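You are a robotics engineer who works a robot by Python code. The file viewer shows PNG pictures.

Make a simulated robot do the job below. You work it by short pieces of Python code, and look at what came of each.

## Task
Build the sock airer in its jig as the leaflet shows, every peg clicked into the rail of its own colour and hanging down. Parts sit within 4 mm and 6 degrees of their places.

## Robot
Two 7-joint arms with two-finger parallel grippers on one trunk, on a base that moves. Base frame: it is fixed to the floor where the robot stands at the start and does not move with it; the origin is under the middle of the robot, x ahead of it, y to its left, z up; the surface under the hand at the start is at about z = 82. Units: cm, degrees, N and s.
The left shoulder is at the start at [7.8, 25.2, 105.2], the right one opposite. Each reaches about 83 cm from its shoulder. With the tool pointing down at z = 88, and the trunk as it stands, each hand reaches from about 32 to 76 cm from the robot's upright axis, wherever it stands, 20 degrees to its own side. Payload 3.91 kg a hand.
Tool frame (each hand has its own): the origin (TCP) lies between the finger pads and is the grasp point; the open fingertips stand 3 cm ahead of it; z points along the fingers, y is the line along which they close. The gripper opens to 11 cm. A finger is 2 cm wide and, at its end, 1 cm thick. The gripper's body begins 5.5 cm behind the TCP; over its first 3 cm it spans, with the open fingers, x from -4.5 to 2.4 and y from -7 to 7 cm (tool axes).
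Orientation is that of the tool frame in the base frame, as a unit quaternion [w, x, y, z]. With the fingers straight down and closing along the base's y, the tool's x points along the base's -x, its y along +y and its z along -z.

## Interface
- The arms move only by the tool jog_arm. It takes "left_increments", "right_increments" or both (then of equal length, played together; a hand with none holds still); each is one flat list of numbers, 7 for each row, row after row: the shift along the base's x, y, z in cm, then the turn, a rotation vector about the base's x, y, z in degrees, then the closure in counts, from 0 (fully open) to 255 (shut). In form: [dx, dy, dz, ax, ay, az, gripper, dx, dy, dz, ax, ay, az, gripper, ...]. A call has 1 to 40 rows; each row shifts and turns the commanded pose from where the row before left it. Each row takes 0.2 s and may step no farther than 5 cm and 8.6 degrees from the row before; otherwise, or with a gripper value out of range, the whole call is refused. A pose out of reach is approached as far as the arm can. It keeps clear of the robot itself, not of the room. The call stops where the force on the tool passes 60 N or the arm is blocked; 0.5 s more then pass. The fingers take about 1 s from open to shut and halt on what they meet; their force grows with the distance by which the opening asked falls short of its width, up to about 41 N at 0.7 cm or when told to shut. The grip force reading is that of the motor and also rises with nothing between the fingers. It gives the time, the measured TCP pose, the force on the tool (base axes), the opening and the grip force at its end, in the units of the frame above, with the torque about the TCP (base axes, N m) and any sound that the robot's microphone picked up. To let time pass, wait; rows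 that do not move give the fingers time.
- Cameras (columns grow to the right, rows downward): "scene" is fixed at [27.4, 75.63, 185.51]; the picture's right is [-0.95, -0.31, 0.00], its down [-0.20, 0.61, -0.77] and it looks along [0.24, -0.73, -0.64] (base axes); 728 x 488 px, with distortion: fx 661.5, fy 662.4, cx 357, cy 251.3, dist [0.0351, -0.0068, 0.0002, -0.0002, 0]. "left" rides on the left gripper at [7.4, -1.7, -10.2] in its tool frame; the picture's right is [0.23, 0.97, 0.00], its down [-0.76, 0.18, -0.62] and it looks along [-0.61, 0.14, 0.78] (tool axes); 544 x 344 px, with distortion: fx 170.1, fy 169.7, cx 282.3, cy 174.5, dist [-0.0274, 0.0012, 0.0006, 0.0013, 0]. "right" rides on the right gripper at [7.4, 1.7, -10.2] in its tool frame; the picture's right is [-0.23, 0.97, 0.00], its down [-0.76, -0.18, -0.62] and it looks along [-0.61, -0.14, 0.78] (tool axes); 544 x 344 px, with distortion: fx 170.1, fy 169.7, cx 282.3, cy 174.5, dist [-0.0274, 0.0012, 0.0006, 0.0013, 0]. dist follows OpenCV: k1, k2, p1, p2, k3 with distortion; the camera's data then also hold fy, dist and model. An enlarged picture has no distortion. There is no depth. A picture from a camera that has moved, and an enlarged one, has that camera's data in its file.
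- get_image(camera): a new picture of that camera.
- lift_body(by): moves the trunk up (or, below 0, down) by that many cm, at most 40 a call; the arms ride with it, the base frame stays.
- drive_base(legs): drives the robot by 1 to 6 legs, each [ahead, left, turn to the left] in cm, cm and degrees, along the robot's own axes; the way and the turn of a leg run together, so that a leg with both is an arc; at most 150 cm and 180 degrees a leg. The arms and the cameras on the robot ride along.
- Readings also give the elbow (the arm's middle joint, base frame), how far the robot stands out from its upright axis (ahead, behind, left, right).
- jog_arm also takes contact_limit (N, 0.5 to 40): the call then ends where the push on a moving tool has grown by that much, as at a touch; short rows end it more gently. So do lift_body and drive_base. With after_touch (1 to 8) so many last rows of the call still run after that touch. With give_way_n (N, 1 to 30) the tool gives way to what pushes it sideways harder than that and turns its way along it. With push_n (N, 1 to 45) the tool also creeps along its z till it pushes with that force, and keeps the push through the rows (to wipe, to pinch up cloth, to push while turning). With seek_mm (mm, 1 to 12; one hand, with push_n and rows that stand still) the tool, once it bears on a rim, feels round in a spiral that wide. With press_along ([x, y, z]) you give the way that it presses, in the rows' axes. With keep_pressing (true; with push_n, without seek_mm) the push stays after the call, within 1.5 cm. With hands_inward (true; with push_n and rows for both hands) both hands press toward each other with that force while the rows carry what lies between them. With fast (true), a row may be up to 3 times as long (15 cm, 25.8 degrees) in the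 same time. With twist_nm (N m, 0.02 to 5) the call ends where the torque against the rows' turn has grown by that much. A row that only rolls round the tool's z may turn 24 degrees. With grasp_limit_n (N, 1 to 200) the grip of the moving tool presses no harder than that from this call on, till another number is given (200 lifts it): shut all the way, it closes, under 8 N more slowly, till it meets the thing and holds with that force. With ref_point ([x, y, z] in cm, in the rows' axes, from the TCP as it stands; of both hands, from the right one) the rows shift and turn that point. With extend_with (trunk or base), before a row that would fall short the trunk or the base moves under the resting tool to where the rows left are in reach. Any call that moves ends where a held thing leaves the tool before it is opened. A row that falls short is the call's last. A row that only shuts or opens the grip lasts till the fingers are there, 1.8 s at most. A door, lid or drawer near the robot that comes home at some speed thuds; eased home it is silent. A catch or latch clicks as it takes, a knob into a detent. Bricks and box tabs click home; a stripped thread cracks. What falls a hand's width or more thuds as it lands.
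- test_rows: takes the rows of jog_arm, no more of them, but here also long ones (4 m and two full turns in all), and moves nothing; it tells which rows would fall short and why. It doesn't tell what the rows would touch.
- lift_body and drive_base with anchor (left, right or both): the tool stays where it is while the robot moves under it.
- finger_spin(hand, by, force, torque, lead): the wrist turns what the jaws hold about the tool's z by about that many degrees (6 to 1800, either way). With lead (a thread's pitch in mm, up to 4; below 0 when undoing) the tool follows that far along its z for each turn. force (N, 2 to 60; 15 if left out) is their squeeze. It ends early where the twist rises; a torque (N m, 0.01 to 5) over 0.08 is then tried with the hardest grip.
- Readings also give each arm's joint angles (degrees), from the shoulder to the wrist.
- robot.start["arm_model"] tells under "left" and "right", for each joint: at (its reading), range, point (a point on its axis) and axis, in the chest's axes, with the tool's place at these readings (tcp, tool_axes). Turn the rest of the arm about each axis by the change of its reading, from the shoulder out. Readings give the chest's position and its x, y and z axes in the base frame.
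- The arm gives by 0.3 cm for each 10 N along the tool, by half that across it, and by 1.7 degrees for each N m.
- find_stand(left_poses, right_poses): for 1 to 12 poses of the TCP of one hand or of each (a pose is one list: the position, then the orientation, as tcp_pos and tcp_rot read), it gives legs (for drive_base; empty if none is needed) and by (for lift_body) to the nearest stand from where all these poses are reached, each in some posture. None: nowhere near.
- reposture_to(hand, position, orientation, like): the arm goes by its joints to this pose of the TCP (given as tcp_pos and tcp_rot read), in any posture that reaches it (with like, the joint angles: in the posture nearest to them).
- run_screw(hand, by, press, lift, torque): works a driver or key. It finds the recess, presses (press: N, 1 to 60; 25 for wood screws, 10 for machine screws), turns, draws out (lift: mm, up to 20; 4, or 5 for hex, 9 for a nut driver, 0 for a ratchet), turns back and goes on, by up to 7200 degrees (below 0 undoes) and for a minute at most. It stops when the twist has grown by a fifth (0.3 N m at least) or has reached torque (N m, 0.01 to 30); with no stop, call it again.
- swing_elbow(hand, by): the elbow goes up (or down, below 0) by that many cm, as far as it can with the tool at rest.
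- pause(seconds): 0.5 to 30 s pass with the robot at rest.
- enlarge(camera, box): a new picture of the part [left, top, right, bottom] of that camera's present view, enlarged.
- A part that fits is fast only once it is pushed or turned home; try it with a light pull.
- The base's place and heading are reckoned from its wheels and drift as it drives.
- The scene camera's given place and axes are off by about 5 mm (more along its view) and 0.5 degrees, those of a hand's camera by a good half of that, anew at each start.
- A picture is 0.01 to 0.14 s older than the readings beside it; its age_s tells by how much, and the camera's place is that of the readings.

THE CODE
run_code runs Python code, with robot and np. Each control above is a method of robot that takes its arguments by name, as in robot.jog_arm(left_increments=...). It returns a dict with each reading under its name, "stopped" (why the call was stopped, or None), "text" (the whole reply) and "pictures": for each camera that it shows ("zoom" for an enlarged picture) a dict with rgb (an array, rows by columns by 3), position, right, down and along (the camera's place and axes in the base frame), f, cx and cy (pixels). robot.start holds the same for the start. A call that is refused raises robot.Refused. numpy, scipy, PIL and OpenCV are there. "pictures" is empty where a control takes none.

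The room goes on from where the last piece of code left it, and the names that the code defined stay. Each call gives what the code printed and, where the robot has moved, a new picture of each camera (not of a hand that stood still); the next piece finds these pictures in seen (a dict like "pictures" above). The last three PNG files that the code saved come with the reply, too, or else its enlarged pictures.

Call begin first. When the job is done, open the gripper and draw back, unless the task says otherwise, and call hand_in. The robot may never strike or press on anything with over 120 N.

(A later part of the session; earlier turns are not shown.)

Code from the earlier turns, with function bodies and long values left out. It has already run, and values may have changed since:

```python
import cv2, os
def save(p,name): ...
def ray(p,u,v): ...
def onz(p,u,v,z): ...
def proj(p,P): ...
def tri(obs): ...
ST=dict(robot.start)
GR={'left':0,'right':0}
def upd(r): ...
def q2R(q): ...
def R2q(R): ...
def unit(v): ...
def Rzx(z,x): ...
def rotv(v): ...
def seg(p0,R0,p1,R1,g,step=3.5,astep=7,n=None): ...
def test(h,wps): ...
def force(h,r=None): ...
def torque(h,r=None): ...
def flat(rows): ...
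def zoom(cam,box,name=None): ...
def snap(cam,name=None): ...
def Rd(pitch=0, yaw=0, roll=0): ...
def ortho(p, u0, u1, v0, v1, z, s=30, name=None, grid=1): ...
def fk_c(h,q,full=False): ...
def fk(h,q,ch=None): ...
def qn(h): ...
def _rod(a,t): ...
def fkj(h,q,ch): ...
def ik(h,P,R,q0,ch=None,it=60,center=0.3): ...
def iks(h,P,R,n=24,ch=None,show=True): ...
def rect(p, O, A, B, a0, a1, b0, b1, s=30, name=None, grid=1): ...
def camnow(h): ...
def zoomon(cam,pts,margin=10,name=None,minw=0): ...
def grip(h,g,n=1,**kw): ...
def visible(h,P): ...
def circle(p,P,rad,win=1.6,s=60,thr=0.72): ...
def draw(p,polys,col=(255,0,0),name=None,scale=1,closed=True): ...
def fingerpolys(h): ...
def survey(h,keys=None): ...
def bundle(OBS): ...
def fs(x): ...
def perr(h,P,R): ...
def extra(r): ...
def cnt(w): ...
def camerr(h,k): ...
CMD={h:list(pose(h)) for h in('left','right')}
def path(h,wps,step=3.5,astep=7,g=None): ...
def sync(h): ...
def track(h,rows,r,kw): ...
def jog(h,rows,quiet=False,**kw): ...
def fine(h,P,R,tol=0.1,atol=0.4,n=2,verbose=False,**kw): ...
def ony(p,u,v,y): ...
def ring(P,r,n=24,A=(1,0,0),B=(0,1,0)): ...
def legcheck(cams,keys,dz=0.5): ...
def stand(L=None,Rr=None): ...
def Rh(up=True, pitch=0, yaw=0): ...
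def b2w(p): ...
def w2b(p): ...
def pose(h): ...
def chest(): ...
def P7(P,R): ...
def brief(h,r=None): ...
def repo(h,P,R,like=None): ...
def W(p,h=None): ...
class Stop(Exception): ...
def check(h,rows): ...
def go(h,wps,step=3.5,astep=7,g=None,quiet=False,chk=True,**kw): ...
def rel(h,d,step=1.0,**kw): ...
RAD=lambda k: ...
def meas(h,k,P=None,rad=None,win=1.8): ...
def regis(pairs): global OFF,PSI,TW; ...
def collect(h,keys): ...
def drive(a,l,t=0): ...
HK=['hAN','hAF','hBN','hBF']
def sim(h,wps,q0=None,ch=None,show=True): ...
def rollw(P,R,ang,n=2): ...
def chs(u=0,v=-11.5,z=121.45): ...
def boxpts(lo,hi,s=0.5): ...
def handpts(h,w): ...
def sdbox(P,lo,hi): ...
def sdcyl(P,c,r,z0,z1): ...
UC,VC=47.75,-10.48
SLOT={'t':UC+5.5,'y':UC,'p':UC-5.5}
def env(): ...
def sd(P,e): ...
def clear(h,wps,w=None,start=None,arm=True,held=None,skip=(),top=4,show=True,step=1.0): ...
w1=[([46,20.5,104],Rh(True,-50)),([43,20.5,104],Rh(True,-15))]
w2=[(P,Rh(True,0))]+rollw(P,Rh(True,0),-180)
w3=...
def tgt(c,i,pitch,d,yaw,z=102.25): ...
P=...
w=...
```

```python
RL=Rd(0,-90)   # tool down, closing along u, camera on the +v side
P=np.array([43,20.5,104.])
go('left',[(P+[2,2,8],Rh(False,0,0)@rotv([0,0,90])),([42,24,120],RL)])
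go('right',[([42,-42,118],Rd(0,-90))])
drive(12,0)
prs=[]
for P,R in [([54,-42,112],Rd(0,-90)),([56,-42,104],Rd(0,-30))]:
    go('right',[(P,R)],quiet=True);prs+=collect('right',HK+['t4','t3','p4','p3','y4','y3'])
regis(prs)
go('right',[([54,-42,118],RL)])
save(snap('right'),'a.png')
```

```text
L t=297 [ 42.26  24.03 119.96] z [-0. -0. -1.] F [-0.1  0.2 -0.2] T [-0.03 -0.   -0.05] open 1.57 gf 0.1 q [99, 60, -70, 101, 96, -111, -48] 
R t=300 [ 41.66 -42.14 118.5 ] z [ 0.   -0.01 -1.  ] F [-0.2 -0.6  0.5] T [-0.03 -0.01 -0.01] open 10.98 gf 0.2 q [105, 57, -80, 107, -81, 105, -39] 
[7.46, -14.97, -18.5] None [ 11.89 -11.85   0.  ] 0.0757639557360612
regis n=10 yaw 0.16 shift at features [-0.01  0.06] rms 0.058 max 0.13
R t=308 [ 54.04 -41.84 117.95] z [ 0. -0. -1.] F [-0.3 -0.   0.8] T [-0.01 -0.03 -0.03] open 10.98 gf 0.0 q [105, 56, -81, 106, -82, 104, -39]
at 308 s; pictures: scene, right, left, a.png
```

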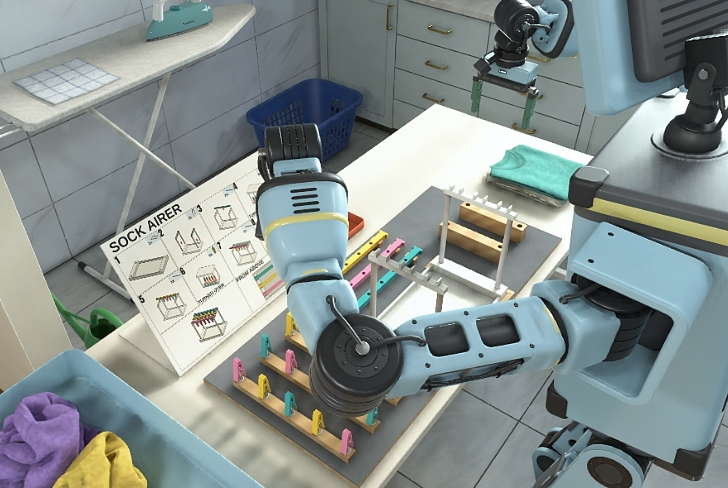

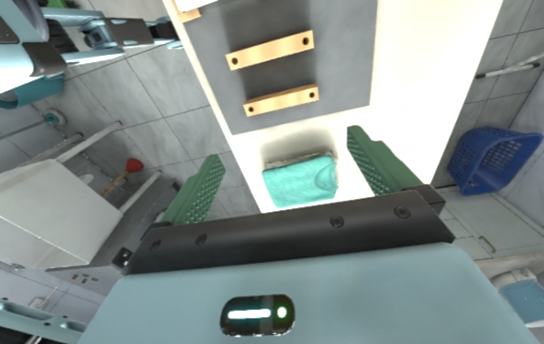

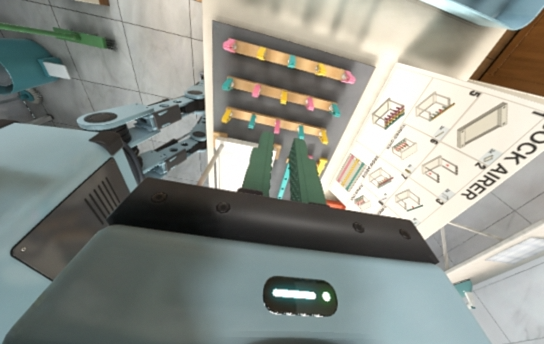

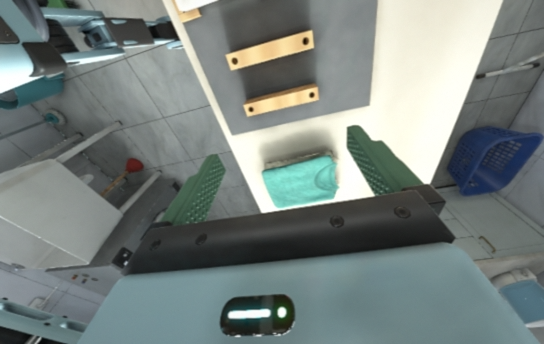

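```python
GV=VC-2.4
w=[([62.23,GV,116],RL),([62.23,GV,93],RL),([62.23,GV,86.55],RL)]
clear('right',w,3.6,top=6)
go('right',w[:1],g=cnt(3.6));go('right',w[1:2],step=2,contact_limit=6)
prs=collect('right',['t%d'%i for i in range(5)]+['p%d'%i for i in range(5)]);print([ (a-b)[:2] for a,b in prs])
print(b2w(ST['right_elbow']))
save(zoom('scene',[300,120,560,330]),'a.png')
```

```text
clear: forearm-barR -2.4@2, forearm-legFR -0.0@2, finger-board 0.5@2, finger-lyingt 1.0@2, finger-lyingp 1.4@2, finger-table 1.5@2
R t=310 [ 62.53 -12.92 115.95] z [ 0. -0. -1.] F [-0.3 -0.1  0. ] T [ 0.   -0.03  0.03] open 3.61 gf 0.1 q [104, 7, -84, 68, -86, 99, -28] 
R t=320 [ 62.14 -12.75  93.01] z [ 0. -0. -1.] F [0.4 0.3 1. ] T [0.03 0.02 0.02] open 3.61 gf 0.0 q [84, 6, -95, 65, -99, 79, -29] 
[array([-0.1 , -0.15]), array([-0.08, -0.18]), array([-0.06, -0.19]), array([-0.06, -0.18]), array([-0.07, -0.14]), array([-0.06, -0.17]), array([-0.05, -0.17])]
[ 44.85 -37.35 118.68]
at 321 s; pictures: scene, right, a.png
```

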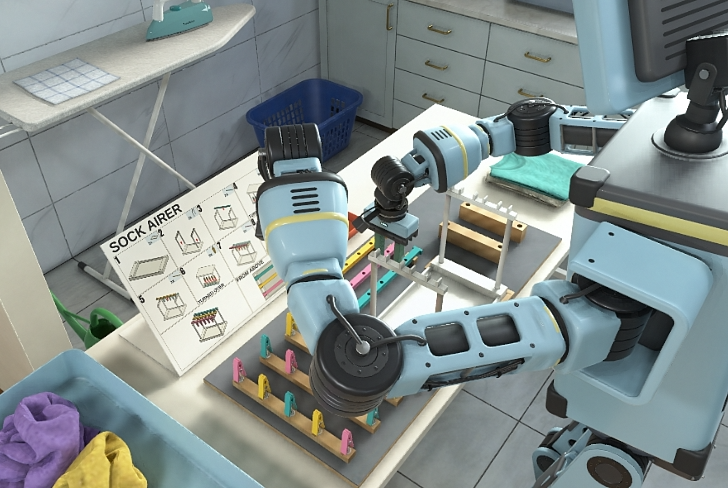

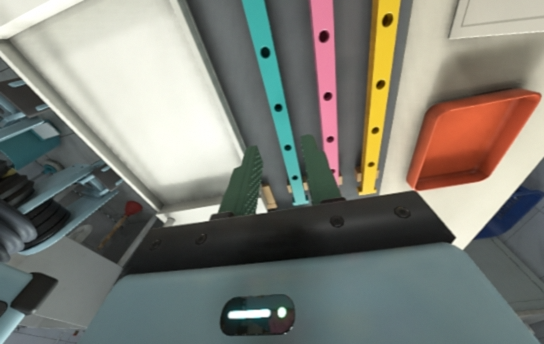

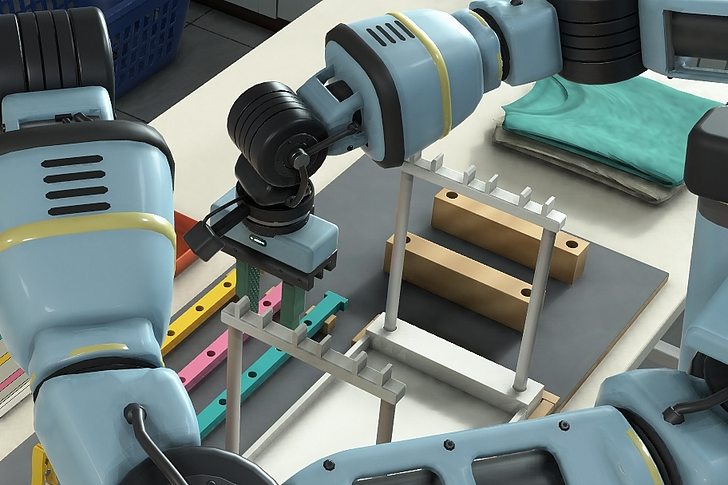

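```python
def selfmotion(h,P,R,q0,ch=None,n=26,stepd=6):
    ch=ch or chest();out=[]
    for sg in(1,-1):
        q,e,mg,pts=ik(h,P,R,q0,ch,center=0);prev=None
        for k in range(n):
            J=fkj(h,q,ch)[3];nv=np.linalg.svd(J)[2][-1]
            if prev is None: nv*=sg*np.sign(nv[2])
            elif nv@prev<0: nv=-nv
            prev=nv;q,e,mg,pts=ik(h,P,R,q+nv*stepd,ch,it=6,center=0)
            if mg<2 or e>0.1: break
            out.append((sg*(k+1),q,mg,pts))
    return sorted(out,key=lambda o:o[0])
def armclear(pts,r=6.0):
    P=pts[5]+np.linspace(0.15,1,20)[:,None]*(pts[3]-pts[5]);E=env();d={k:sd(P,e).min()-r for k,e in E.items()};k=min(d,key=d.get);return k,round(d[k],1)
for u,M in((62.23,set()),(72.23,{'t'}),(67.23,{'t','y'})):
    MOUNTED=M;print('u',u)
    for o in selfmotion('right',[u,GV,86.55],RL,qn('right'),chs(12,-11.8,121.45) if u>65 else None)[::4]: print('  ',o[0],np.round(o[1]).astype(int).tolist(),round(o[2]),o[3][3].round(0),armclear(o[3]))
MOUNTED=set()
```

```text
u 62.23
   -13 [99, -9, -144, 57, -51, 48, -40] 3 [ 45. -30. 125.] ('barR', np.float64(0.4))
   -9 [94, -4, -131, 57, -68, 55, -35] 16 [ 45. -32. 122.] ('barR', np.float64(-0.8))
   -5 [87, 0, -116, 57, -84, 63, -33] 23 [ 45. -34. 119.] ('barR', np.float64(-2.1))
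   -1 [80, 3, -101, 57, -98, 71, -33] 26 [ 44. -36. 116.] ('barR', np.float64(-3.5))
   4 [70, 3, -81, 57, -116, 81, -36] 26 [ 42. -36. 112.] ('barR', np.float64(-5.2))
   8 [63, 1, -66, 57, -130, 88, -41] 24 [ 41. -35. 108.] ('barR', np.float64(-6.5))
   12 [56, -3, -51, 57, -145, 94, -47] 19 [ 39. -33. 106.] ('barR', np.float64(-6.6))
   16 [51, -9, -37, 57, -161, 98, -54] 3 [ 37. -30. 104.] ('barR', np.float64(-5.9))
u 72.23
   -13 [106, -13, -142, 33, -45, 63, -54] 5 [ 48. -28. 117.] ('barR', np.float64(-0.3))
   -9 [103, -10, -126, 33, -62, 67, -51] 13 [ 48. -29. 116.] ('barR', np.float64(-1.2))
   -5 [99, -8, -111, 33, -79, 72, -49] 15 [ 48. -30. 115.] ('barR', np.float64(-2.1))
   -1 [94, -7, -95, 33, -95, 77, -49] 16 [ 48. -30. 113.] ('barR', np.float64(-3.3))
   4 [88, -7, -75, 33, -116, 83, -51] 16 [ 47. -30. 111.] ('barR', np.float64(-4.7))
   8 [84, -9, -58, 33, -132, 87, -54] 14 [ 46. -29. 109.] ('barR', np.float64(-5.7))
   12 [80, -12, -42, 33, -148, 91, -58] 11 [ 45. -28. 108.] ('barR', np.float64(-6.3))
u 67.23
   -14 [116, -8, -143, 59, -48, 52, -42] 4 [ 49. -30. 123.] ('barR', np.float64(1.0))
   -10 [111, -3, -129, 59, -65, 59, -36] 18 [ 49. -33. 120.] ('barR', np.float64(-0.2))
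   -6 [104, 1, -115, 59, -80, 67, -33] 24 [ 49. -35. 117.] ('barR', np.float64(-1.5))
   -2 [97, 4, -100, 59, -95, 75, -33] 27 [ 49. -36. 114.] ('barR', np.float64(-3.1))
   3 [87, 4, -81, 59, -112, 86, -35] 27 [ 47. -36. 109.] ('barR', np.float64(-5.0))
   7 [79, 1, -66, 59, -127, 93, -40] 22 [ 46. -35. 106.] ('barR', np.float64(-5.6))
   11 [72, -3, -51, 59, -142, 99, -46] 16 [ 44. -33. 103.] ('legFR', np.float64(-6.0))
   15 [67, -8, -37, 59, -157, 103, -53] 7 [ 42. -30. 101.] ('legFR', np.float64(-4.5))
at 321 s; pictures: none, as the robot has not moved
```

```python
go('right',[([62.23,GV,116],RL)],step=2.5)
RT=rotv([45,0,0])@RL
def railpick(u): return np.array([u,-18.2,84.45])-2.5*RT[:,2]
for u,M in((62.23,set()),(72.23,{'t'}),(67.23,{'t','y'})):
    MOUNTED=M
    for z in(126.4,121.45,116):
        ch=chs(12,-11.8,z)
        if z>126: ch=chest()
        q,e,mg,pts=ik('right',railpick(u),RT,[80,40,-90,70,-60,50,-30],ch);print(u,z,np.round(q).astype(int).tolist(),round(e,1),round(mg),pts[3].round(0),armclear(pts))
MOUNTED=set()
w=[([62.23,-30,116],RL),([62.23,-30,108],RT),(railpick(62.23)+[0,-4,6],RT),(railpick(62.23)+[0,0,4],RT),(railpick(62.23),RT)]
clear('right',w,3.6,top=8);sim('right',w);
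```

```text
R t=323 [ 62.33 -12.92 115.95] z [ 0. -0. -1.] F [-0.3  0.1 -0.1] T [-0.02  0.03  0.  ] open 3.61 gf 0.1 q [103, 7, -84, 69, -87, 99, -28] 
62.23 126.4 [61, 28, -75, 67, -74, 52, -71] 0.0 51 [ 38. -50. 109.] ('legFR', np.float64(5.8))
62.23 121.45 [75, 36, -76, 86, -79, 51, -57] 0.0 58 [ 40. -54. 106.] ('legFR', np.float64(6.6))
62.23 116 [84, 40, -76, 95, -80, 53, -49] 0.0 49 [ 42. -56. 103.] ('legFR', np.float64(6.9))
72.23 126.4 [76, -12, -69, 2, -61, 74, -114] 15.5 0 [ 42. -27. 115.] ('barR', np.float64(-3.7))
72.23 121.45 [81, 21, -75, 52, -69, 61, -76] 0.0 44 [ 45. -46. 107.] ('holders', np.float64(8.8))
72.23 116 [90, 27, -75, 65, -70, 61, -66] 0.0 50 [ 46. -49. 104.] ('holders', np.float64(7.9))
67.23 126.4 [65, 18, -74, 47, -69, 59, -82] 0.0 41 [ 40. -45. 110.] ('barR', np.float64(6.6))
67.23 121.45 [78, 29, -75, 71, -74, 55, -66] 0.0 52 [ 43. -51. 106.] ('holders', np.float64(7.6))
67.23 116 [87, 34, -75, 82, -75, 56, -57] 0.0 57 [ 44. -53. 103.] ('holders', np.float64(7.1))
clear: finger-board 0.3@4, body-legFR 0.9@3, finger-lyingp 0.9@4, finger-lyingt 1.0@4, finger-table 1.3@4, finger-rimF 2.0@4, finger-endR 2.1@4, motor-lyingt 2.3@4
[ 62.23 -30.   116.  ] z [ 0.  0. -1.] q [111, 33, -96, 85, -78, 93, -38] minmargin 18 err 0.0 elbow [ 41. -52. 133.] wrist [ 62. -30. 135.]
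[ 62.23 -30.   108.  ] z [ 0.    0.71 -0.71] q [86, 49, -81, 87, -59, 64, -61] minmargin 29 err 0.0 elbow [ 36. -60. 122.] wrist [ 62. -43. 121.]
[ 62.23 -23.97  92.22] z [ 0.    0.71 -0.71] q [70, 37, -82, 76, -66, 52, -69] minmargin 54 err 0.0 elbow [ 38. -55. 114.] wrist [ 62. -37. 106.]
[ 62.23 -19.97  90.22] z [ 0.    0.71 -0.71] q [69, 31, -83, 73, -69, 50, -67] minmargin 54 err 0.0 elbow [ 39. -52. 112.] wrist [ 62. -33. 104.]
[ 62.23 -19.97  86.22] z [ 0.    0.71 -0.71] q [65, 28, -82, 67, -69, 49, -73] minmargin 51 err 0.0 elbow [ 38. -50. 110.] wrist [ 62. -33. 100.]
at 323 s; pictures: scene, right
```

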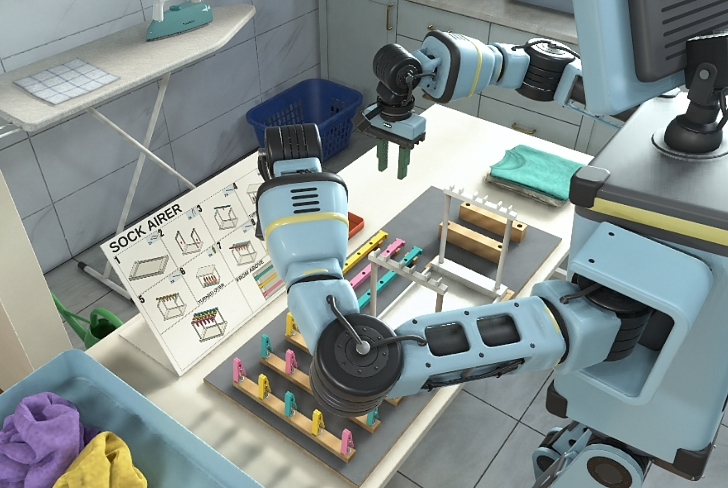

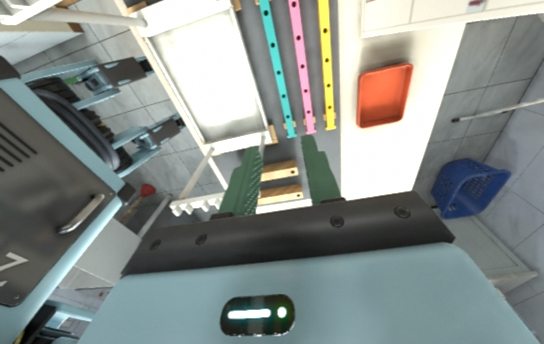

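```python
G=railpick(62.23)
w=[([63.7,-30,116],RL),([63.7,-30,108],RT),(G+[1.5,-3,6],RT),(G+[0,0,3.5],RT)]
clear('right',w,3.6,top=4)
go('right',w[:3],step=3,astep=6);go('right',w[3:],step=1,contact_limit=5)
prs=collect('right',['t%d'%i for i in range(5)]+['p%d'%i for i in range(5)]);e=np.mean([a-b for a,b in prs],0);print(len(prs),e)
save(zoom('scene',[330,150,560,330]),'a.png')
```

```text
clear: body-legFR 0.9@3, finger-lyingt 2.0@3, finger-lyingp 2.2@3, finger-rimF 2.9@3
R t=328 [ 63.65 -22.91  92.11] z [-0.01  0.71 -0.71] F [-0.4 -0.3  0. ] T [-0.02 -0.01 -0.02] open 3.61 gf 0.1 q [66, 32, -73, 72, -73, 59, -68] 
R t=330 [ 62.06 -20.04  89.78] z [-0.    0.71 -0.71] F [ 0.2 -0.2 -0.5] T [ 0.01 -0.03 -0.03] open 3.61 gf 0.1 q [64, 31, -76, 74, -75, 53, -66] 
8 [-0.09  0.11  0.  ]
at 330 s; pictures: scene, right, a.png
```

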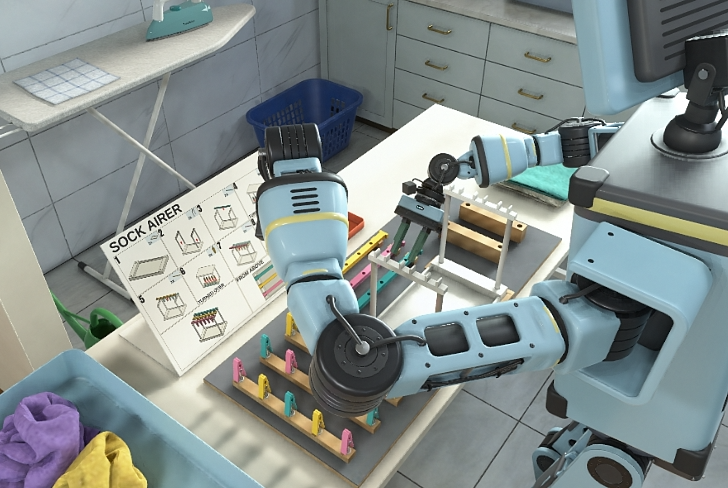

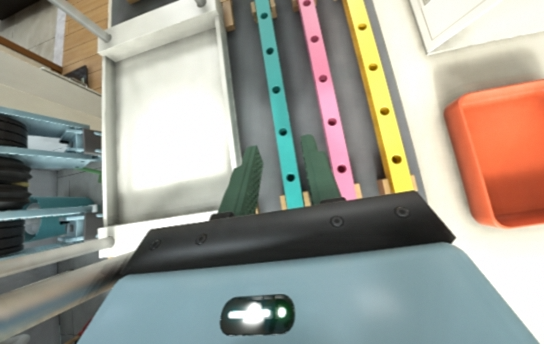

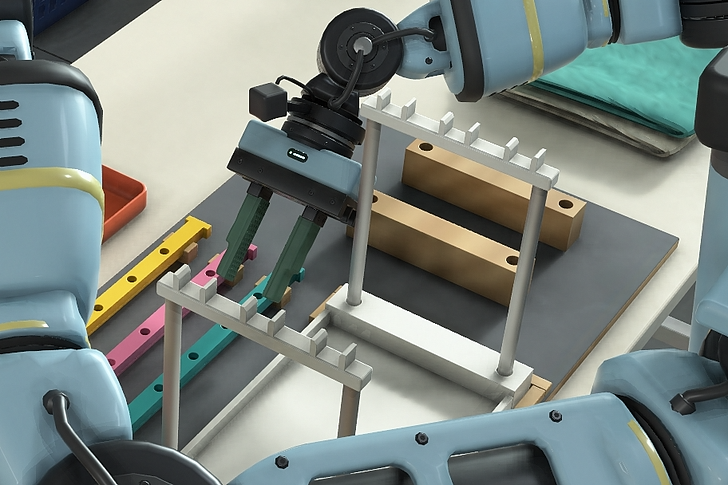

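```python
go('right',[(G+[0,0,0.05],RT)],step=0.6,contact_limit=4)
grip('right',255,n=3)
assert 1.3<ST['right_opening']<1.8
tg,Rg=pose('right')
RAILIN=(Rg.T@(np.array([tg[0],VC,84.43])-tg),Rg.T@np.eye(3))  # rail centre and axes (u, along, hole side) in the tool
rel('right',[0,0,2.5],step=0.5,contact_limit=6)
rel('right',[1.8,0,3],step=1)
save(zoom('scene',[290,150,520,350]),'a.png')
```

```text
R t=332 [ 62.26 -19.92  86.3 ] z [-0.    0.71 -0.7 ] F [ 0.2  0.4 -0.2] T [ 0.01  0.   -0.01] open 3.61 gf 0.0 q [61, 28, -75, 68, -74, 53, -71] 
R t=333 [ 62.27 -19.91  86.3 ] z [-0.    0.71 -0.71] F [ 0.  -1.  -0.7] T [-0.02  0.   -0.02] open 1.54 gf 41.8 q [61, 28, -75, 68, -74, 53, -71] 
R t=334 [ 62.38 -20.06  88.7 ] z [-0.    0.71 -0.71] F [ 0.9  0.6 -0.2] T [-0.04  0.01 -0.02] open 1.54 gf 40.8 q [63, 30, -75, 72, -75, 53, -67] 
R t=336 [ 63.92 -19.95  91.75] z [-0.    0.71 -0.71] F [ 0.1  0.3 -0.1] T [-0.04 -0.01  0.02] open 1.54 gf 41.4 q [66, 29, -74, 70, -74, 56, -66]
at 336 s; pictures: scene, right, a.png
```

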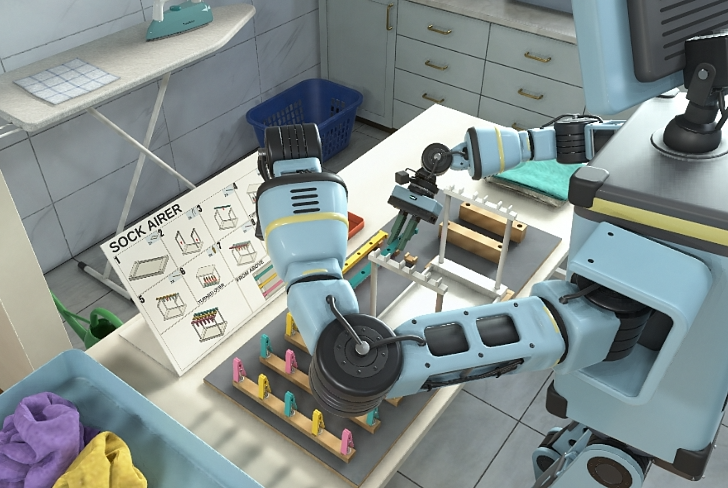

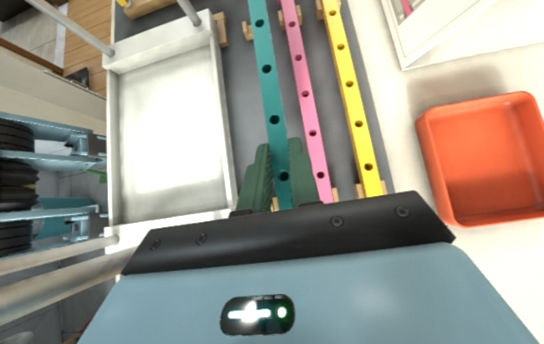

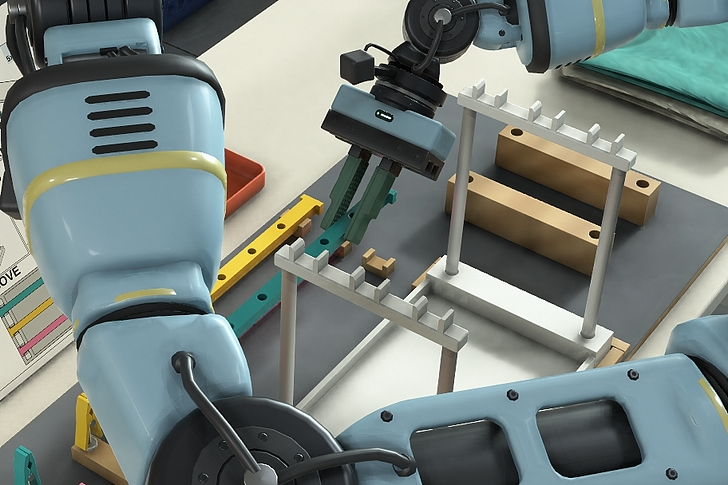

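```python
def railpose(h,IN):
    t,R=pose(h);return t+R@IN[0],R@IN[1]
def railpts(IN): return IN[0]+boxpts([-1.2,-15.2,-0.7],[1.2,15.2,0.7],1.0)@IN[1].T
TH=70;H=np.array([60,-8,134.]);Rrail=rotv([TH,0,0])
RRh=Rrail@RAILIN[1].T;PRh=H-RRh@RAILIN[0]
RLh=rotv([TH-180,0,0])@RL;PLh=H-1.2*RLh[:,2]
print(RRh[:,2],PRh,RLh[:,2],RLh[:,0],PLh)
w=[([64,-22,117],RT),(PRh,RRh)]
clear('right',w,held=railpts(RAILIN));sim('right',w)
wl=[([56,18,128],rotv([-55,0,0])@RL),(PLh-9*RLh[:,2],RLh)]
clear('left',wl);sim('left',wl+[(PLh,RLh),([56,-10,130],rotv([-55,0,0])@RL),([53.25,VC,116],RL),([53.25,VC,108],RL)])
go('right',w,step=3,astep=6)
go('left',wl,g=cnt(4.5))
```

```text
[-0.    0.91  0.43] [ 60.   -12.98 125.77] [ 0.   -0.94  0.34] [-0.   -0.34 -0.94] [ 60.    -6.87 133.59]
clear: body-barR 2.3@0, body-legFR 2.7@0, finger-lyingt 3.7@0, finger-lyingp 3.8@0
[ 64 -22 117] z [ 0.    0.71 -0.71] q [89, 36, -70, 83, -67, 72, -46] minmargin 43 err 0.0 elbow [ 41. -54. 123.] wrist [ 64. -35. 130.]
[ 60.   -12.98 125.77] z [-0.    0.91  0.43] q [54, 21, -38, 92, -34, 44, -78] minmargin 44 err 0.0 elbow [ 37. -47. 106.] wrist [ 60. -30. 118.]
clear: >3
[ 56  18 128] z [ 0.   -0.82 -0.57] q [93, 64, -62, 88, 136, -87, -57] minmargin 9 err 0.0 elbow [ 29.  42. 126.] wrist [ 56.  34. 139.]
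[ 60.     1.58 130.51] z [ 0.   -0.94  0.34] q [54, 29, -22, 93, 139, -58, -59] minmargin 18 err 0.0 elbow [ 35.  29. 108.] wrist [ 60.  19. 124.]
[ 60.    -6.87 133.59] z [ 0.   -0.94  0.34] q [57, 16, -21, 94, 122, -54, -49] minmargin 32 err 0.0 elbow [ 39.  22. 107.] wrist [ 60.  11. 127.]
[ 56 -10 130] z [ 0.   -0.82 -0.57] q [85, 25, -45, 97, 103, -79, -20] minmargin 36 err 0.0 elbow [ 43.  25. 121.] wrist [ 56.   6. 141.]
[ 53.25 -10.48 116.  ] z [ 0.  0. -1.] q [106, 15, -85, 93, 99, -96, -11] minmargin 19 err 0.0 elbow [ 45.  19. 131.] wrist [ 53. -10. 135.]
[ 53.25 -10.48 108.  ] z [ 0.  0. -1.] q [102, 15, -94, 96, 95, -87, -10] minmargin 23 err 0.0 elbow [ 45.  19. 129.] wrist [ 53. -10. 127.]
R t=340 [ 59.84 -12.93 125.78] z [0.   0.9  0.43] F [ 0.4 -0.6 -0.1] T [-0.01  0.01 -0.01] open 1.54 gf 40.8 q [53, 21, -37, 92, -35, 44, -77] 
L t=345 [ 60.08   1.53 130.45] z [ 0.01 -0.94  0.34] F [-0.   0.4 -0.3] T [ 0.01 -0.03 -0.01] open 4.48 gf 0.1 q [56, 34, -29, 94, 146, -54, -65]
at 345 s; pictures: scene, right, left
```

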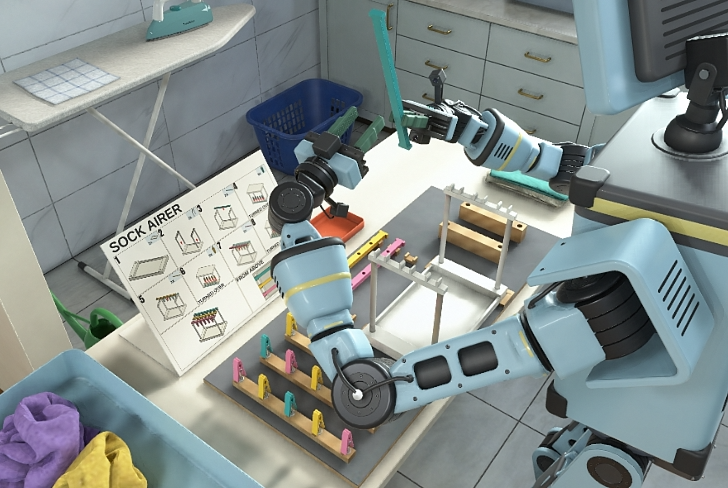

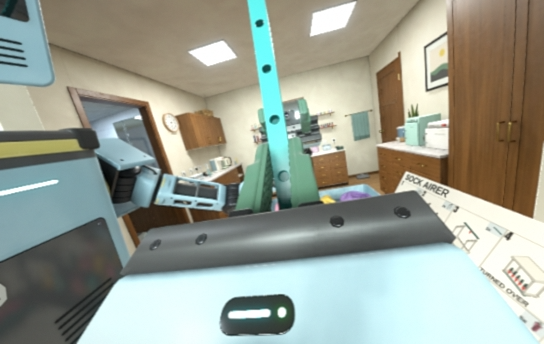

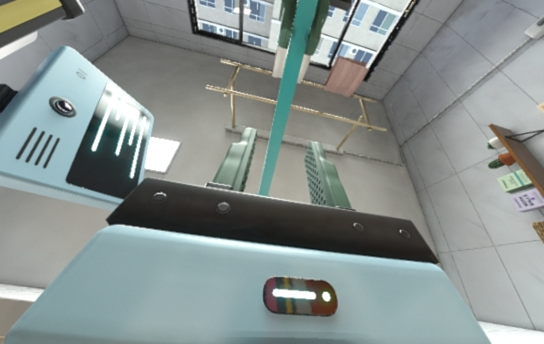

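```python
def railpolys(c,R,top=True):
    out=[]
    for z in(-0.7,0.7):
        out.append([c+R@np.array([a,b,z]) for a,b in((-.8,-14.45),(-1.2,-14.45),(-1.2,-15.2),(1.2,-15.2),(1.2,-14.45),(.8,-14.45),(.8,14.45),(1.2,14.45),(1.2,15.2),(-1.2,15.2),(-1.2,14.45),(-.8,14.45))])
    return out
def holerings(c,R): return [ring(c+R@np.array([0,4.8*k,0.7]),0.43,A=R[:,0],B=R[:,1]) for k in range(-2,3)]
c,Rr=railpose('right',RAILIN);RLh=Rr@rotv([-180,0,0])@RL;PLh=c-1.2*RLh[:,2]
go('left',[(PLh-5*RLh[:,2],RLh)],step=2,quiet=True)
go('left',[(PLh,RLh)],step=1,contact_limit=4);fine('left',PLh,RLh,verbose=True)
c,Rr=railpose('right',RAILIN)
a=draw(zoom('right',[190,0,370,215]),railpolys(c,Rr)[1:]+holerings(c,Rr));b=draw(zoom('left',[190,0,370,215]),railpolys(c,Rr)[:1])
save(np.hstack([a,b]),'a.png');draw(zoom('scene',[330,0,480,170]),railpolys(c,Rr),name='b.png');
```

```text
L t=349 [ 59.79  -6.97 133.52] z [ 0.01 -0.94  0.34] F [0.  0.  0.3] T [ 0.03 -0.03  0.02] open 4.48 gf 0.1 q [62, 25, -33, 95, 136, -45, -58] 
  end [ 0.04 -0.   -0.1 ] [ 0.03 -0.11  0.23]
at 350 s; pictures: scene, left, a.png, b.png
```

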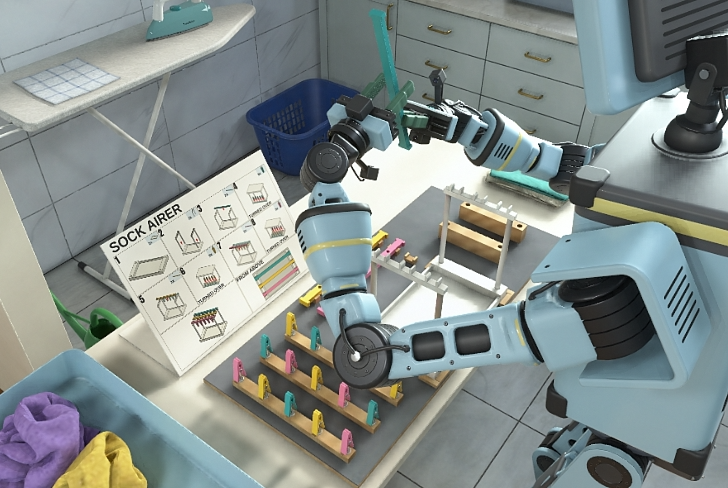

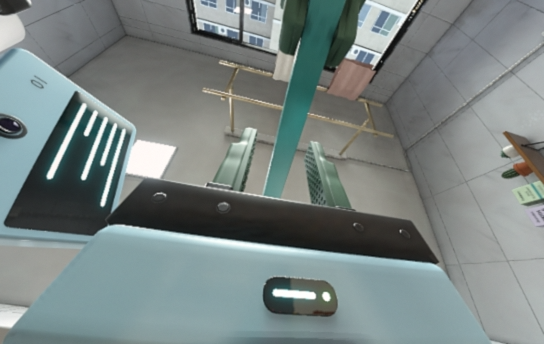

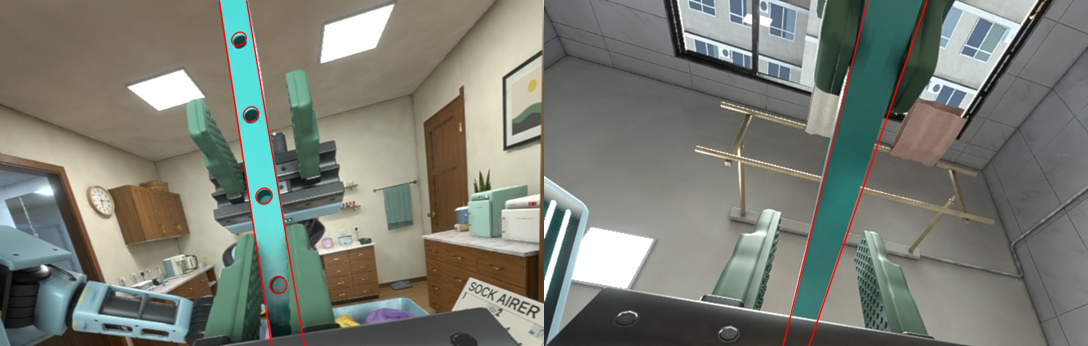

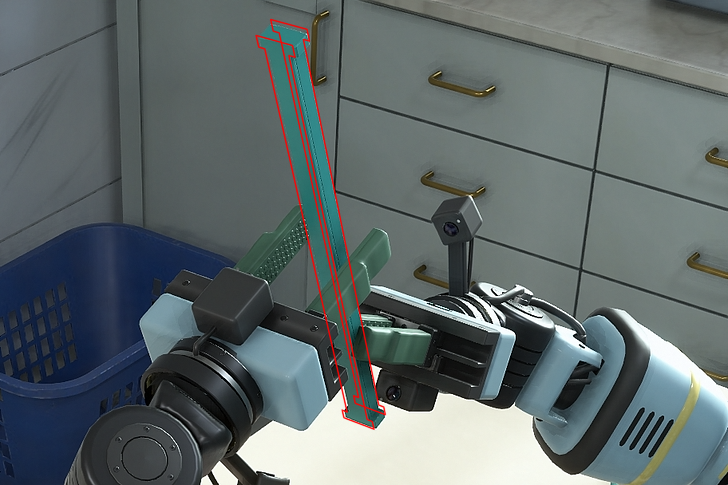

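```python
grip('left',255,n=3);brief('right')
assert 1.3<ST['left_opening']<1.8
c,Rr=railpose('right',RAILIN);tl,Rl=pose('left')
cin=Rl.T@(c-tl);print(cin);cin[1]=0
RAILIN_L=(cin,Rl.T@Rr)
grip('right',cnt(4.5),n=2);sync('right');sync('left')
t,R=CMD['right']
go('right',[(t-6*R[:,2]+[0,-3,0],R),([58,-36,122],rotv([60,0,0])@RL)],step=2.5)
Rflip=rotv([180,0,0]);RLp=Rflip@RAILIN_L[1].T
def railtcp(c,z): return np.array([SLOT[c],VC,z])-RLp@RAILIN_L[0]
w=[([58,-6,132],rotv([-55,0,0])@RL),(railtcp('t',118),RLp),(railtcp('t',110),RLp)]
clear('left',w,held=railpts(RAILIN_L))
go('left',w[:2],step=3,astep=6);go('left',w[2:],step=1.5,contact_limit=4)
```

```text
L t=351 [ 59.83  -6.92 133.62] z [-0.   -0.94  0.34] F [1.5 1.2 0.9] T [-0.05 -0.08  0.02] open 1.57 gf 41.7 q [62, 25, -33, 95, 136, -46, -58] 
R t=351 [ 59.87 -13.08 125.73] z [-0.    0.9   0.43] F [-1.9 -1.  -0.3] T [-0.05 -0.13  0.06] open 1.54 gf 41.4 q [53, 21, -37, 92, -35, 44, -77] 
[0.09 0.05 1.23]
R t=352 [ 59.92 -13.07 125.73] z [-0.    0.9   0.43] F [-0.6 -1.  -0.7] T [-0.01 -0.    0.02] open 4.55 gf 0.1 q [53, 21, -37, 92, -35, 44, -77] 
R t=356 [ 57.99 -36.06 122.13] z [-0.    0.87 -0.5 ] F [ 1.  -0.2 -0.8] T [-0.02  0.02 -0.01] open 4.55 gf 0.2 q [72, 56, -44, 93, -53, 80, -54] 
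clear: held-barL 1.8@2, held-barR 1.8@2, held-legFL 4.3@2, held-legFR 4.3@2
L t=360 [ 53.36 -10.68 119.27] z [-0.01 -0.   -1.  ] F [-0.1  0.5 -0.2] T [-0.02  0.    0.03] open 1.57 gf 40.9 q [110, 14, -85, 90, 103, -97, -12] 
L t=364 [ 53.31 -10.75 111.07] z [-0.01 -0.   -1.  ] F [0.5 0.3 1. ] T [ 0.01  0.01 -0.04] open 1.57 gf 40.8 q [103, 14, -90, 94, 96, -91, -11]
at 364 s; pictures: scene, right, left
```

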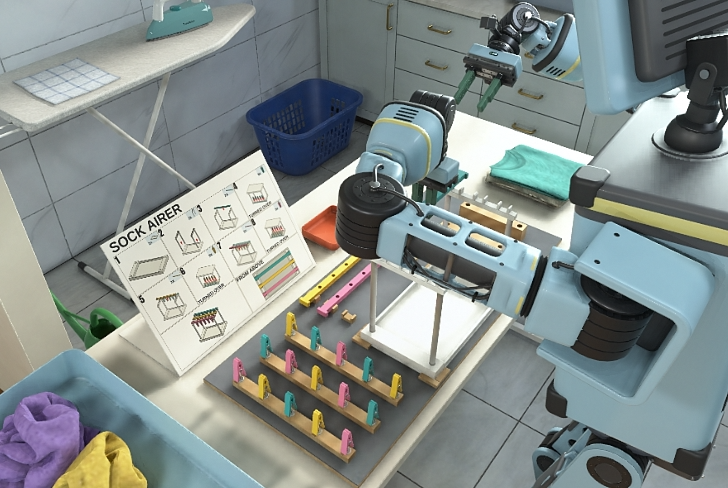

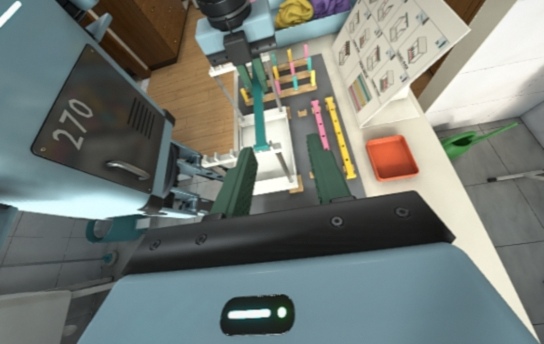

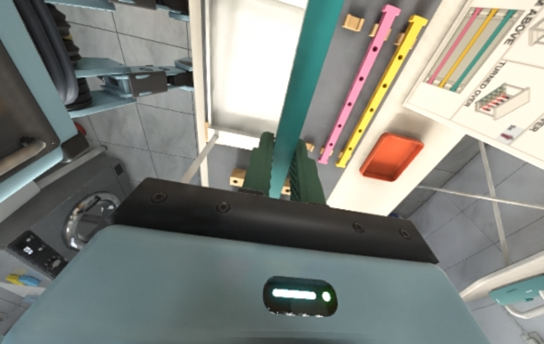

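```python
go('left',[(railtcp('t',108.5),RLp)],step=0.6,contact_limit=3);fine('left',railtcp('t',108.5),RLp,verbose=True)
Ro=rotv([30,0,0])@RL
w=[([52,-30,115],Ro)];clear('right',w,11);go('right',w,g=0,step=2.5)
def barpolys(v):
    out=[]
    for c in SLOT.values():
        for sg in(1,-1):
            out.append([[c+sg*0.87,v-0.75,106.1],[c+sg*0.87,v+0.75,106.1],[c+sg*0.87,v+0.75,107.2],[c+sg*0.87,v-0.75,107.2]])
    out.append([[39.55,v-.75,106.1],[55.95,v-.75,106.1],[55.95,v+.75,106.1],[39.55,v+.75,106.1]])
    return [np.array(o) for o in out]
def railcheck(c):
    upd(robot.pause(seconds=0.6));cc,Rr=railpose('left',RAILIN_L);print('rail',cc,Rr[:,1],Rr[:,2])
    ims=[]
    for cam,v in(('right',-23.98),('right',3.02),('scene',-23.98),('scene',3.02)):
        p=zoomon(cam,[[SLOT[c],v,107]],0,minw=90 if cam!='scene' else 120)
        im=draw(p,barpolys(v),(255,255,0),scale=2 if cam=='scene' or v>0 else 1.5);sc_=2 if cam=='scene' or v>0 else 1.5
        p2=dict(p);im2=draw(p,railpolys(cc,Rr)[:1],scale=sc_);m=(im2[...,0]>250)&(im2[...,1]<90);im[m]=im2[m]
        cx,cy=(proj(p,[SLOT[c],v,107])[0]*sc_).astype(int)
        ims.append(cv2.copyMakeBorder(im,300,300,300,300,0)[cy+100:cy+500,cx+75:cx+525])
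    save(np.vstack([np.hstack(ims[:2]),np.hstack(ims[2:])]),'a.png')
railcheck('t')
```

```text
L t=365 [ 53.12 -10.78 109.57] z [-0.01  0.   -1.  ] F [-0.4  0.2  0.1] T [-0.01 -0.01 -0.02] open 1.57 gf 40.8 q [102, 14, -91, 94, 95, -90, -10] 
  end [-0.15 -0.05  0.02] [-0.12  0.02 -0.18]
clear: finger-barR 6.1@0
R t=367 [ 52.06 -29.82 114.91] z [ 0.    0.5  -0.86] F [ 0.4  0.1 -0.2] T [-0.03  0.01  0.  ] open 10.98 gf 0.0 q [80, 54, -59, 114, -77, 84, -31] 
rail [ 53.37 -10.49 108.38] [ 0. -1. -0.] [-0.  0. -1.]
Traceback (most recent call last):
  File "code61", line 21, in <module>
    railcheck('t')
    ~~~~~~~~~^^^^^
  File "code61", line 15, in railcheck
    p=zoomon(cam,[[SLOT[c],v,107]],0,minw=90 if cam!='scene' else 120)
  File "code16", line 32, in zoomon
    return zoom(cam,[lo[0],lo[1],hi[0],hi[1]],name)
  File "code7", line 17, in zoom
    p=W(robot.enlarge(camera=cam,box=[int(round(b)) for b in box])['pictures']['zoom'],cam)
        ~~~~~~~~~~~~~^^^^^^^^^^^^^^^^^^^^^^^^^^^^^^^^^^^^^^^^^^^^^
Refused: -117 is not a number from 0 to 344
at 368 s; pictures: scene, right, left, 814_zoom.png
```

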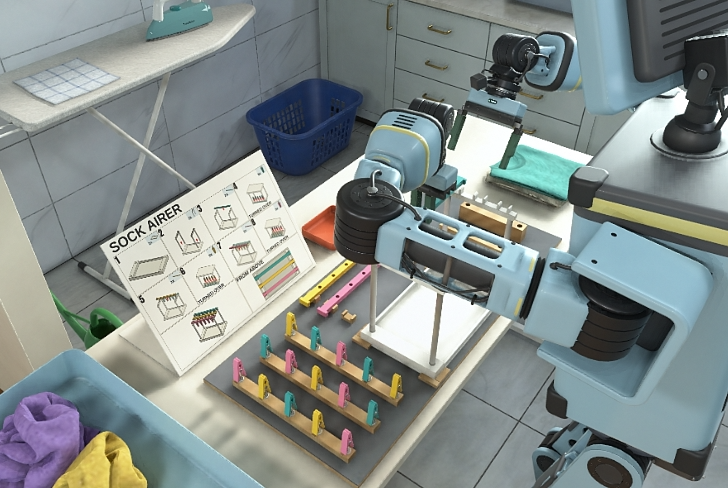

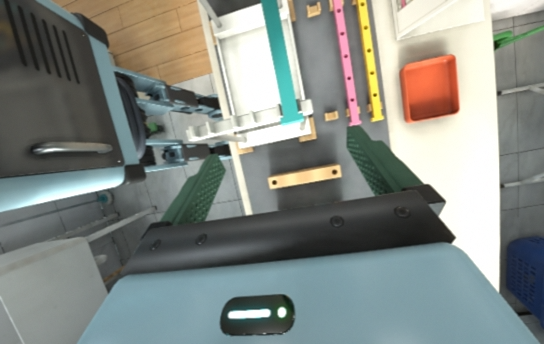

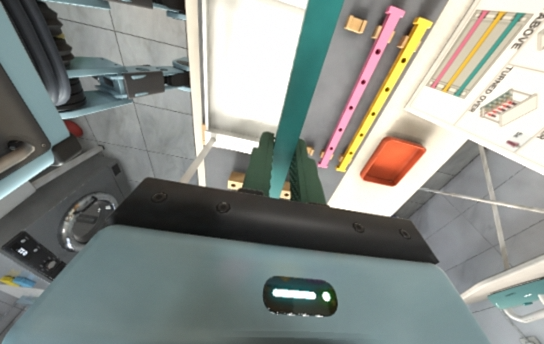

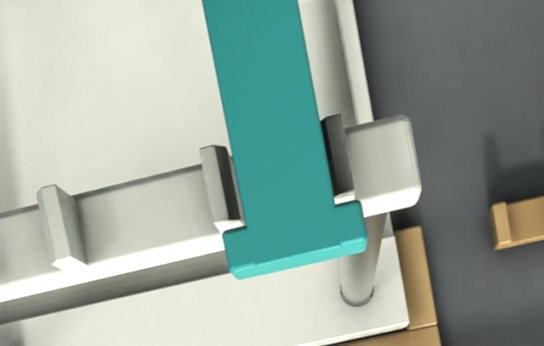

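```python
def railcheck(c):
    upd(robot.pause(seconds=0.6));cc,Rr=railpose('left',RAILIN_L);print('rail',cc,Rr[:,1],Rr[:,2])
    p=zoomon('right',[[SLOT[c],-24,107]],0,minw=90)
    a=ortho(p,SLOT[c]-2.5,SLOT[c]+2.5,-26.5,-21.5,cc[2]+0.7,90,grid=0.5);b=ortho(p,SLOT[c]-2.5,SLOT[c]+2.5,-26.5,-21.5,107.45,90,grid=0.5)
    save(np.hstack([a,b]),'a.png')
railcheck('t')
```

```text
rail [ 53.38 -10.49 108.39] [ 0. -1. -0.] [ 0.  0. -1.]
at 369 s; pictures: scene, a.png
```

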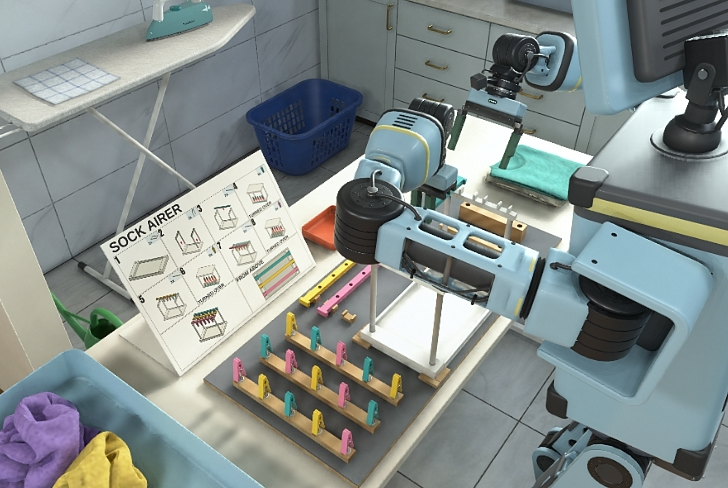

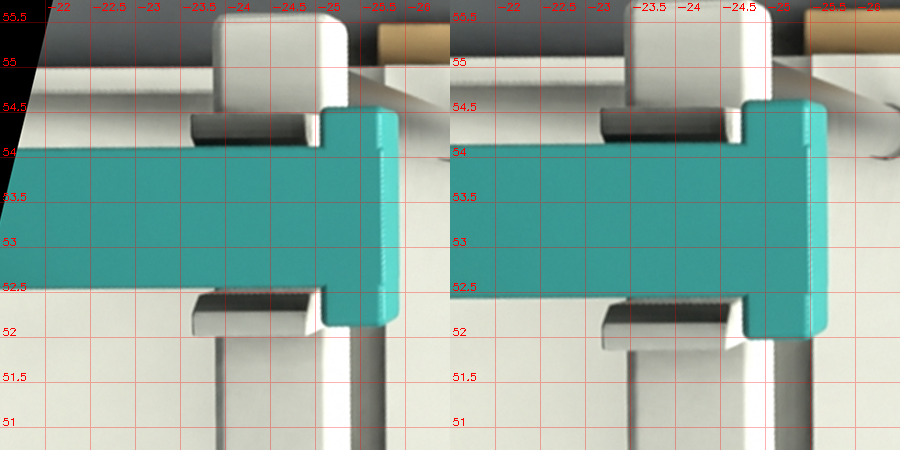

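```python
rel('left',[-0.1,0.13,0])
r=rel('left',[0,0,-1.0],step=0.15,contact_limit=4)
def steps(h,d,n,fmax,axis=2,sg=1,stop_on_snap=0):
    heard=False;left=None
    for i in range(n):
        r=jog(h,[list(d)+[0,0,0,GR[h]],[0]*6+[GR[h]],[0]*6+[GR[h]]],quiet=True)
        print('  ',pose(h)[0],force(h).round(1),torque(h))
        if 'snap' in r['text'] or 'click' in r['text']: heard=True;left=stop_on_snap
        if sg*force(h)[axis]>fmax or r['stopped']: break
        if left is not None:
            if left==0: break
            left-=1
    return heard
if not r['stopped']: steps('left',[0,0,-0.15],10,9,stop_on_snap=4)
```

```text
L t=369 [ 53.23 -10.44 109.63] z [-0.  0. -1.] F [-0.4 -0.   1. ] T [ 0.02  0.01 -0.02] open 1.57 gf 41.7 q [102, 15, -91, 95, 95, -90, -10] 
L t=371 [ 53.41 -10.38 108.84] z [-0. -0. -1.] F [-0.1  0.5 -0.5] T [-0.02 -0.01  0.  ] open 1.57 gf 41.1 q [101, 15, -92, 95, 94, -89, -10] 
   [ 53.39 -10.2  108.66] [ 0.5  0.1 -1.2] [-0.02 -0.01 -0.05]
   [ 53.34 -10.41 108.46] [-0.   0.3  0.8] [-0.02 -0.02 -0.03]
   [ 53.28 -10.36 108.25] [ 0.3 -0.1 -1. ] [ 0.02 -0.   -0.01]
   [ 53.28 -10.36 108.25] [-0.8 -0.4  5.3] [-0.02 -0.05 -0.01]
   [ 53.28 -10.37 108.25] [-1.3  2.2  7. ] [ 0.05 -0.06 -0.06]
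   [ 53.28 -10.38 108.25] [-0.6  0.5  8.6] [ 0.08 -0.04 -0.04]
   [ 53.27 -10.38 108.24] [ 0.6  3.2 14.3] [ 0.05 -0.02 -0.06]
at 376 s; pictures: scene, left
```

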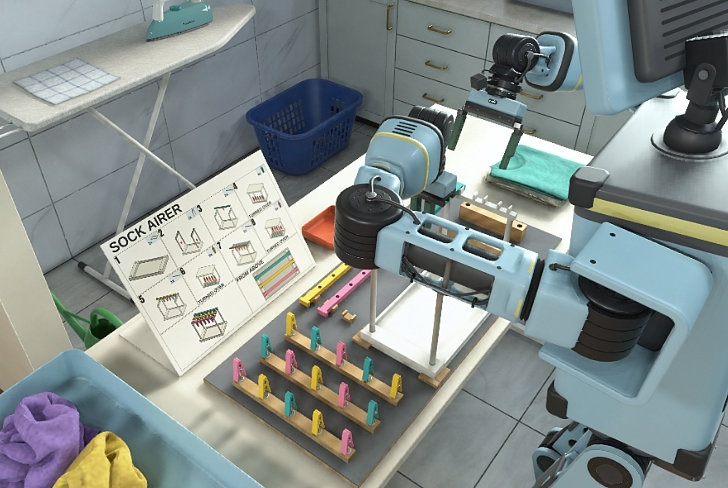

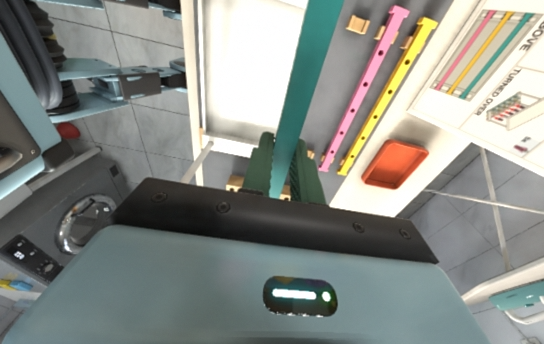

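```python
zoomon('right',[[SLOT['t'],-24,107]],0,minw=90,name='a.png')
steps('left',[0,0,-0.15],7,27,stop_on_snap=1)
zoomon('right',[[SLOT['t'],-24,107]],0,minw=90,name='b.png');
```

```text
[ 53.28 -10.39 108.24] [-0.   1.  15.3] [ 0.07 -0.01 -0.02]
   [ 53.27 -10.39 108.24] [ 0.5  0.1 19.8] [ 0.15  0.03 -0.02]
   [ 53.27 -10.39 108.24] [-1.   2.2 21.9] [ 0.09  0.   -0.03]
   [ 53.27 -10.4  108.24] [-0.6  2.2 22.6] [ 0.18  0.04 -0.05]
   [ 53.27 -10.41 108.24] [-1.   3.3 27.5] [ 0.15  0.02 -0.03]
at 379 s; pictures: scene, a.png, b.png
```

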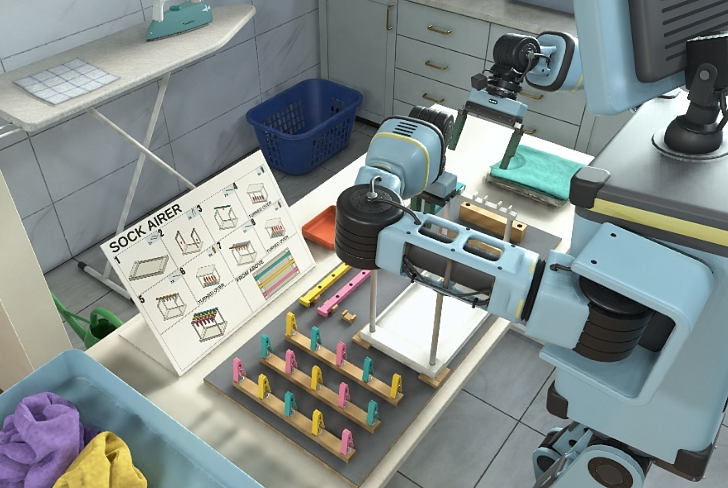

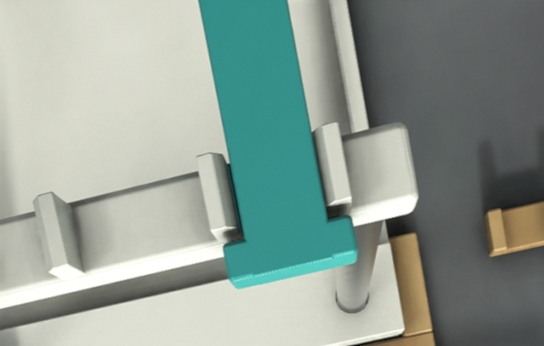

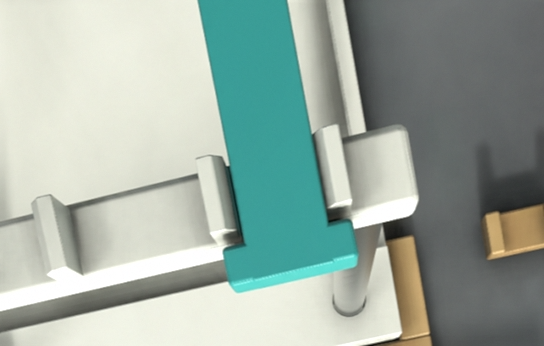

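```python
rel('left',[0,0,1.2],step=0.3)
steps('left',[0,0,0.15],5,4,sg=-1)
```

```text
L t=380 [ 53.26 -10.4  108.25] z [-0. -0. -1.] F [ 0.4 -0.7  2.1] T [-0.02 -0.02 -0.02] open 1.57 gf 40.5 q [100, 15, -92, 96, 93, -89, -10] 
   [ 53.21 -10.31 108.26] [ 0.8 -0.6  0. ] [-0.01 -0.    0.  ]
   [ 53.26 -10.34 108.48] [ 0.2  0.3 -0.4] [0.02 0.01 0.  ]
   [ 53.33 -10.45 108.52] [-0.1 -0.4 -0.3] [-0.02 -0.03  0.03]
   [ 53.27 -10.36 108.74] [-0.6 -0.4  0.6] [ 0.   -0.04  0.  ]
   [ 53.29 -10.26 108.96] [ 0.2 -0.8  0. ] [-0.01  0.04 -0.04]
at 384 s; pictures: scene, left
```

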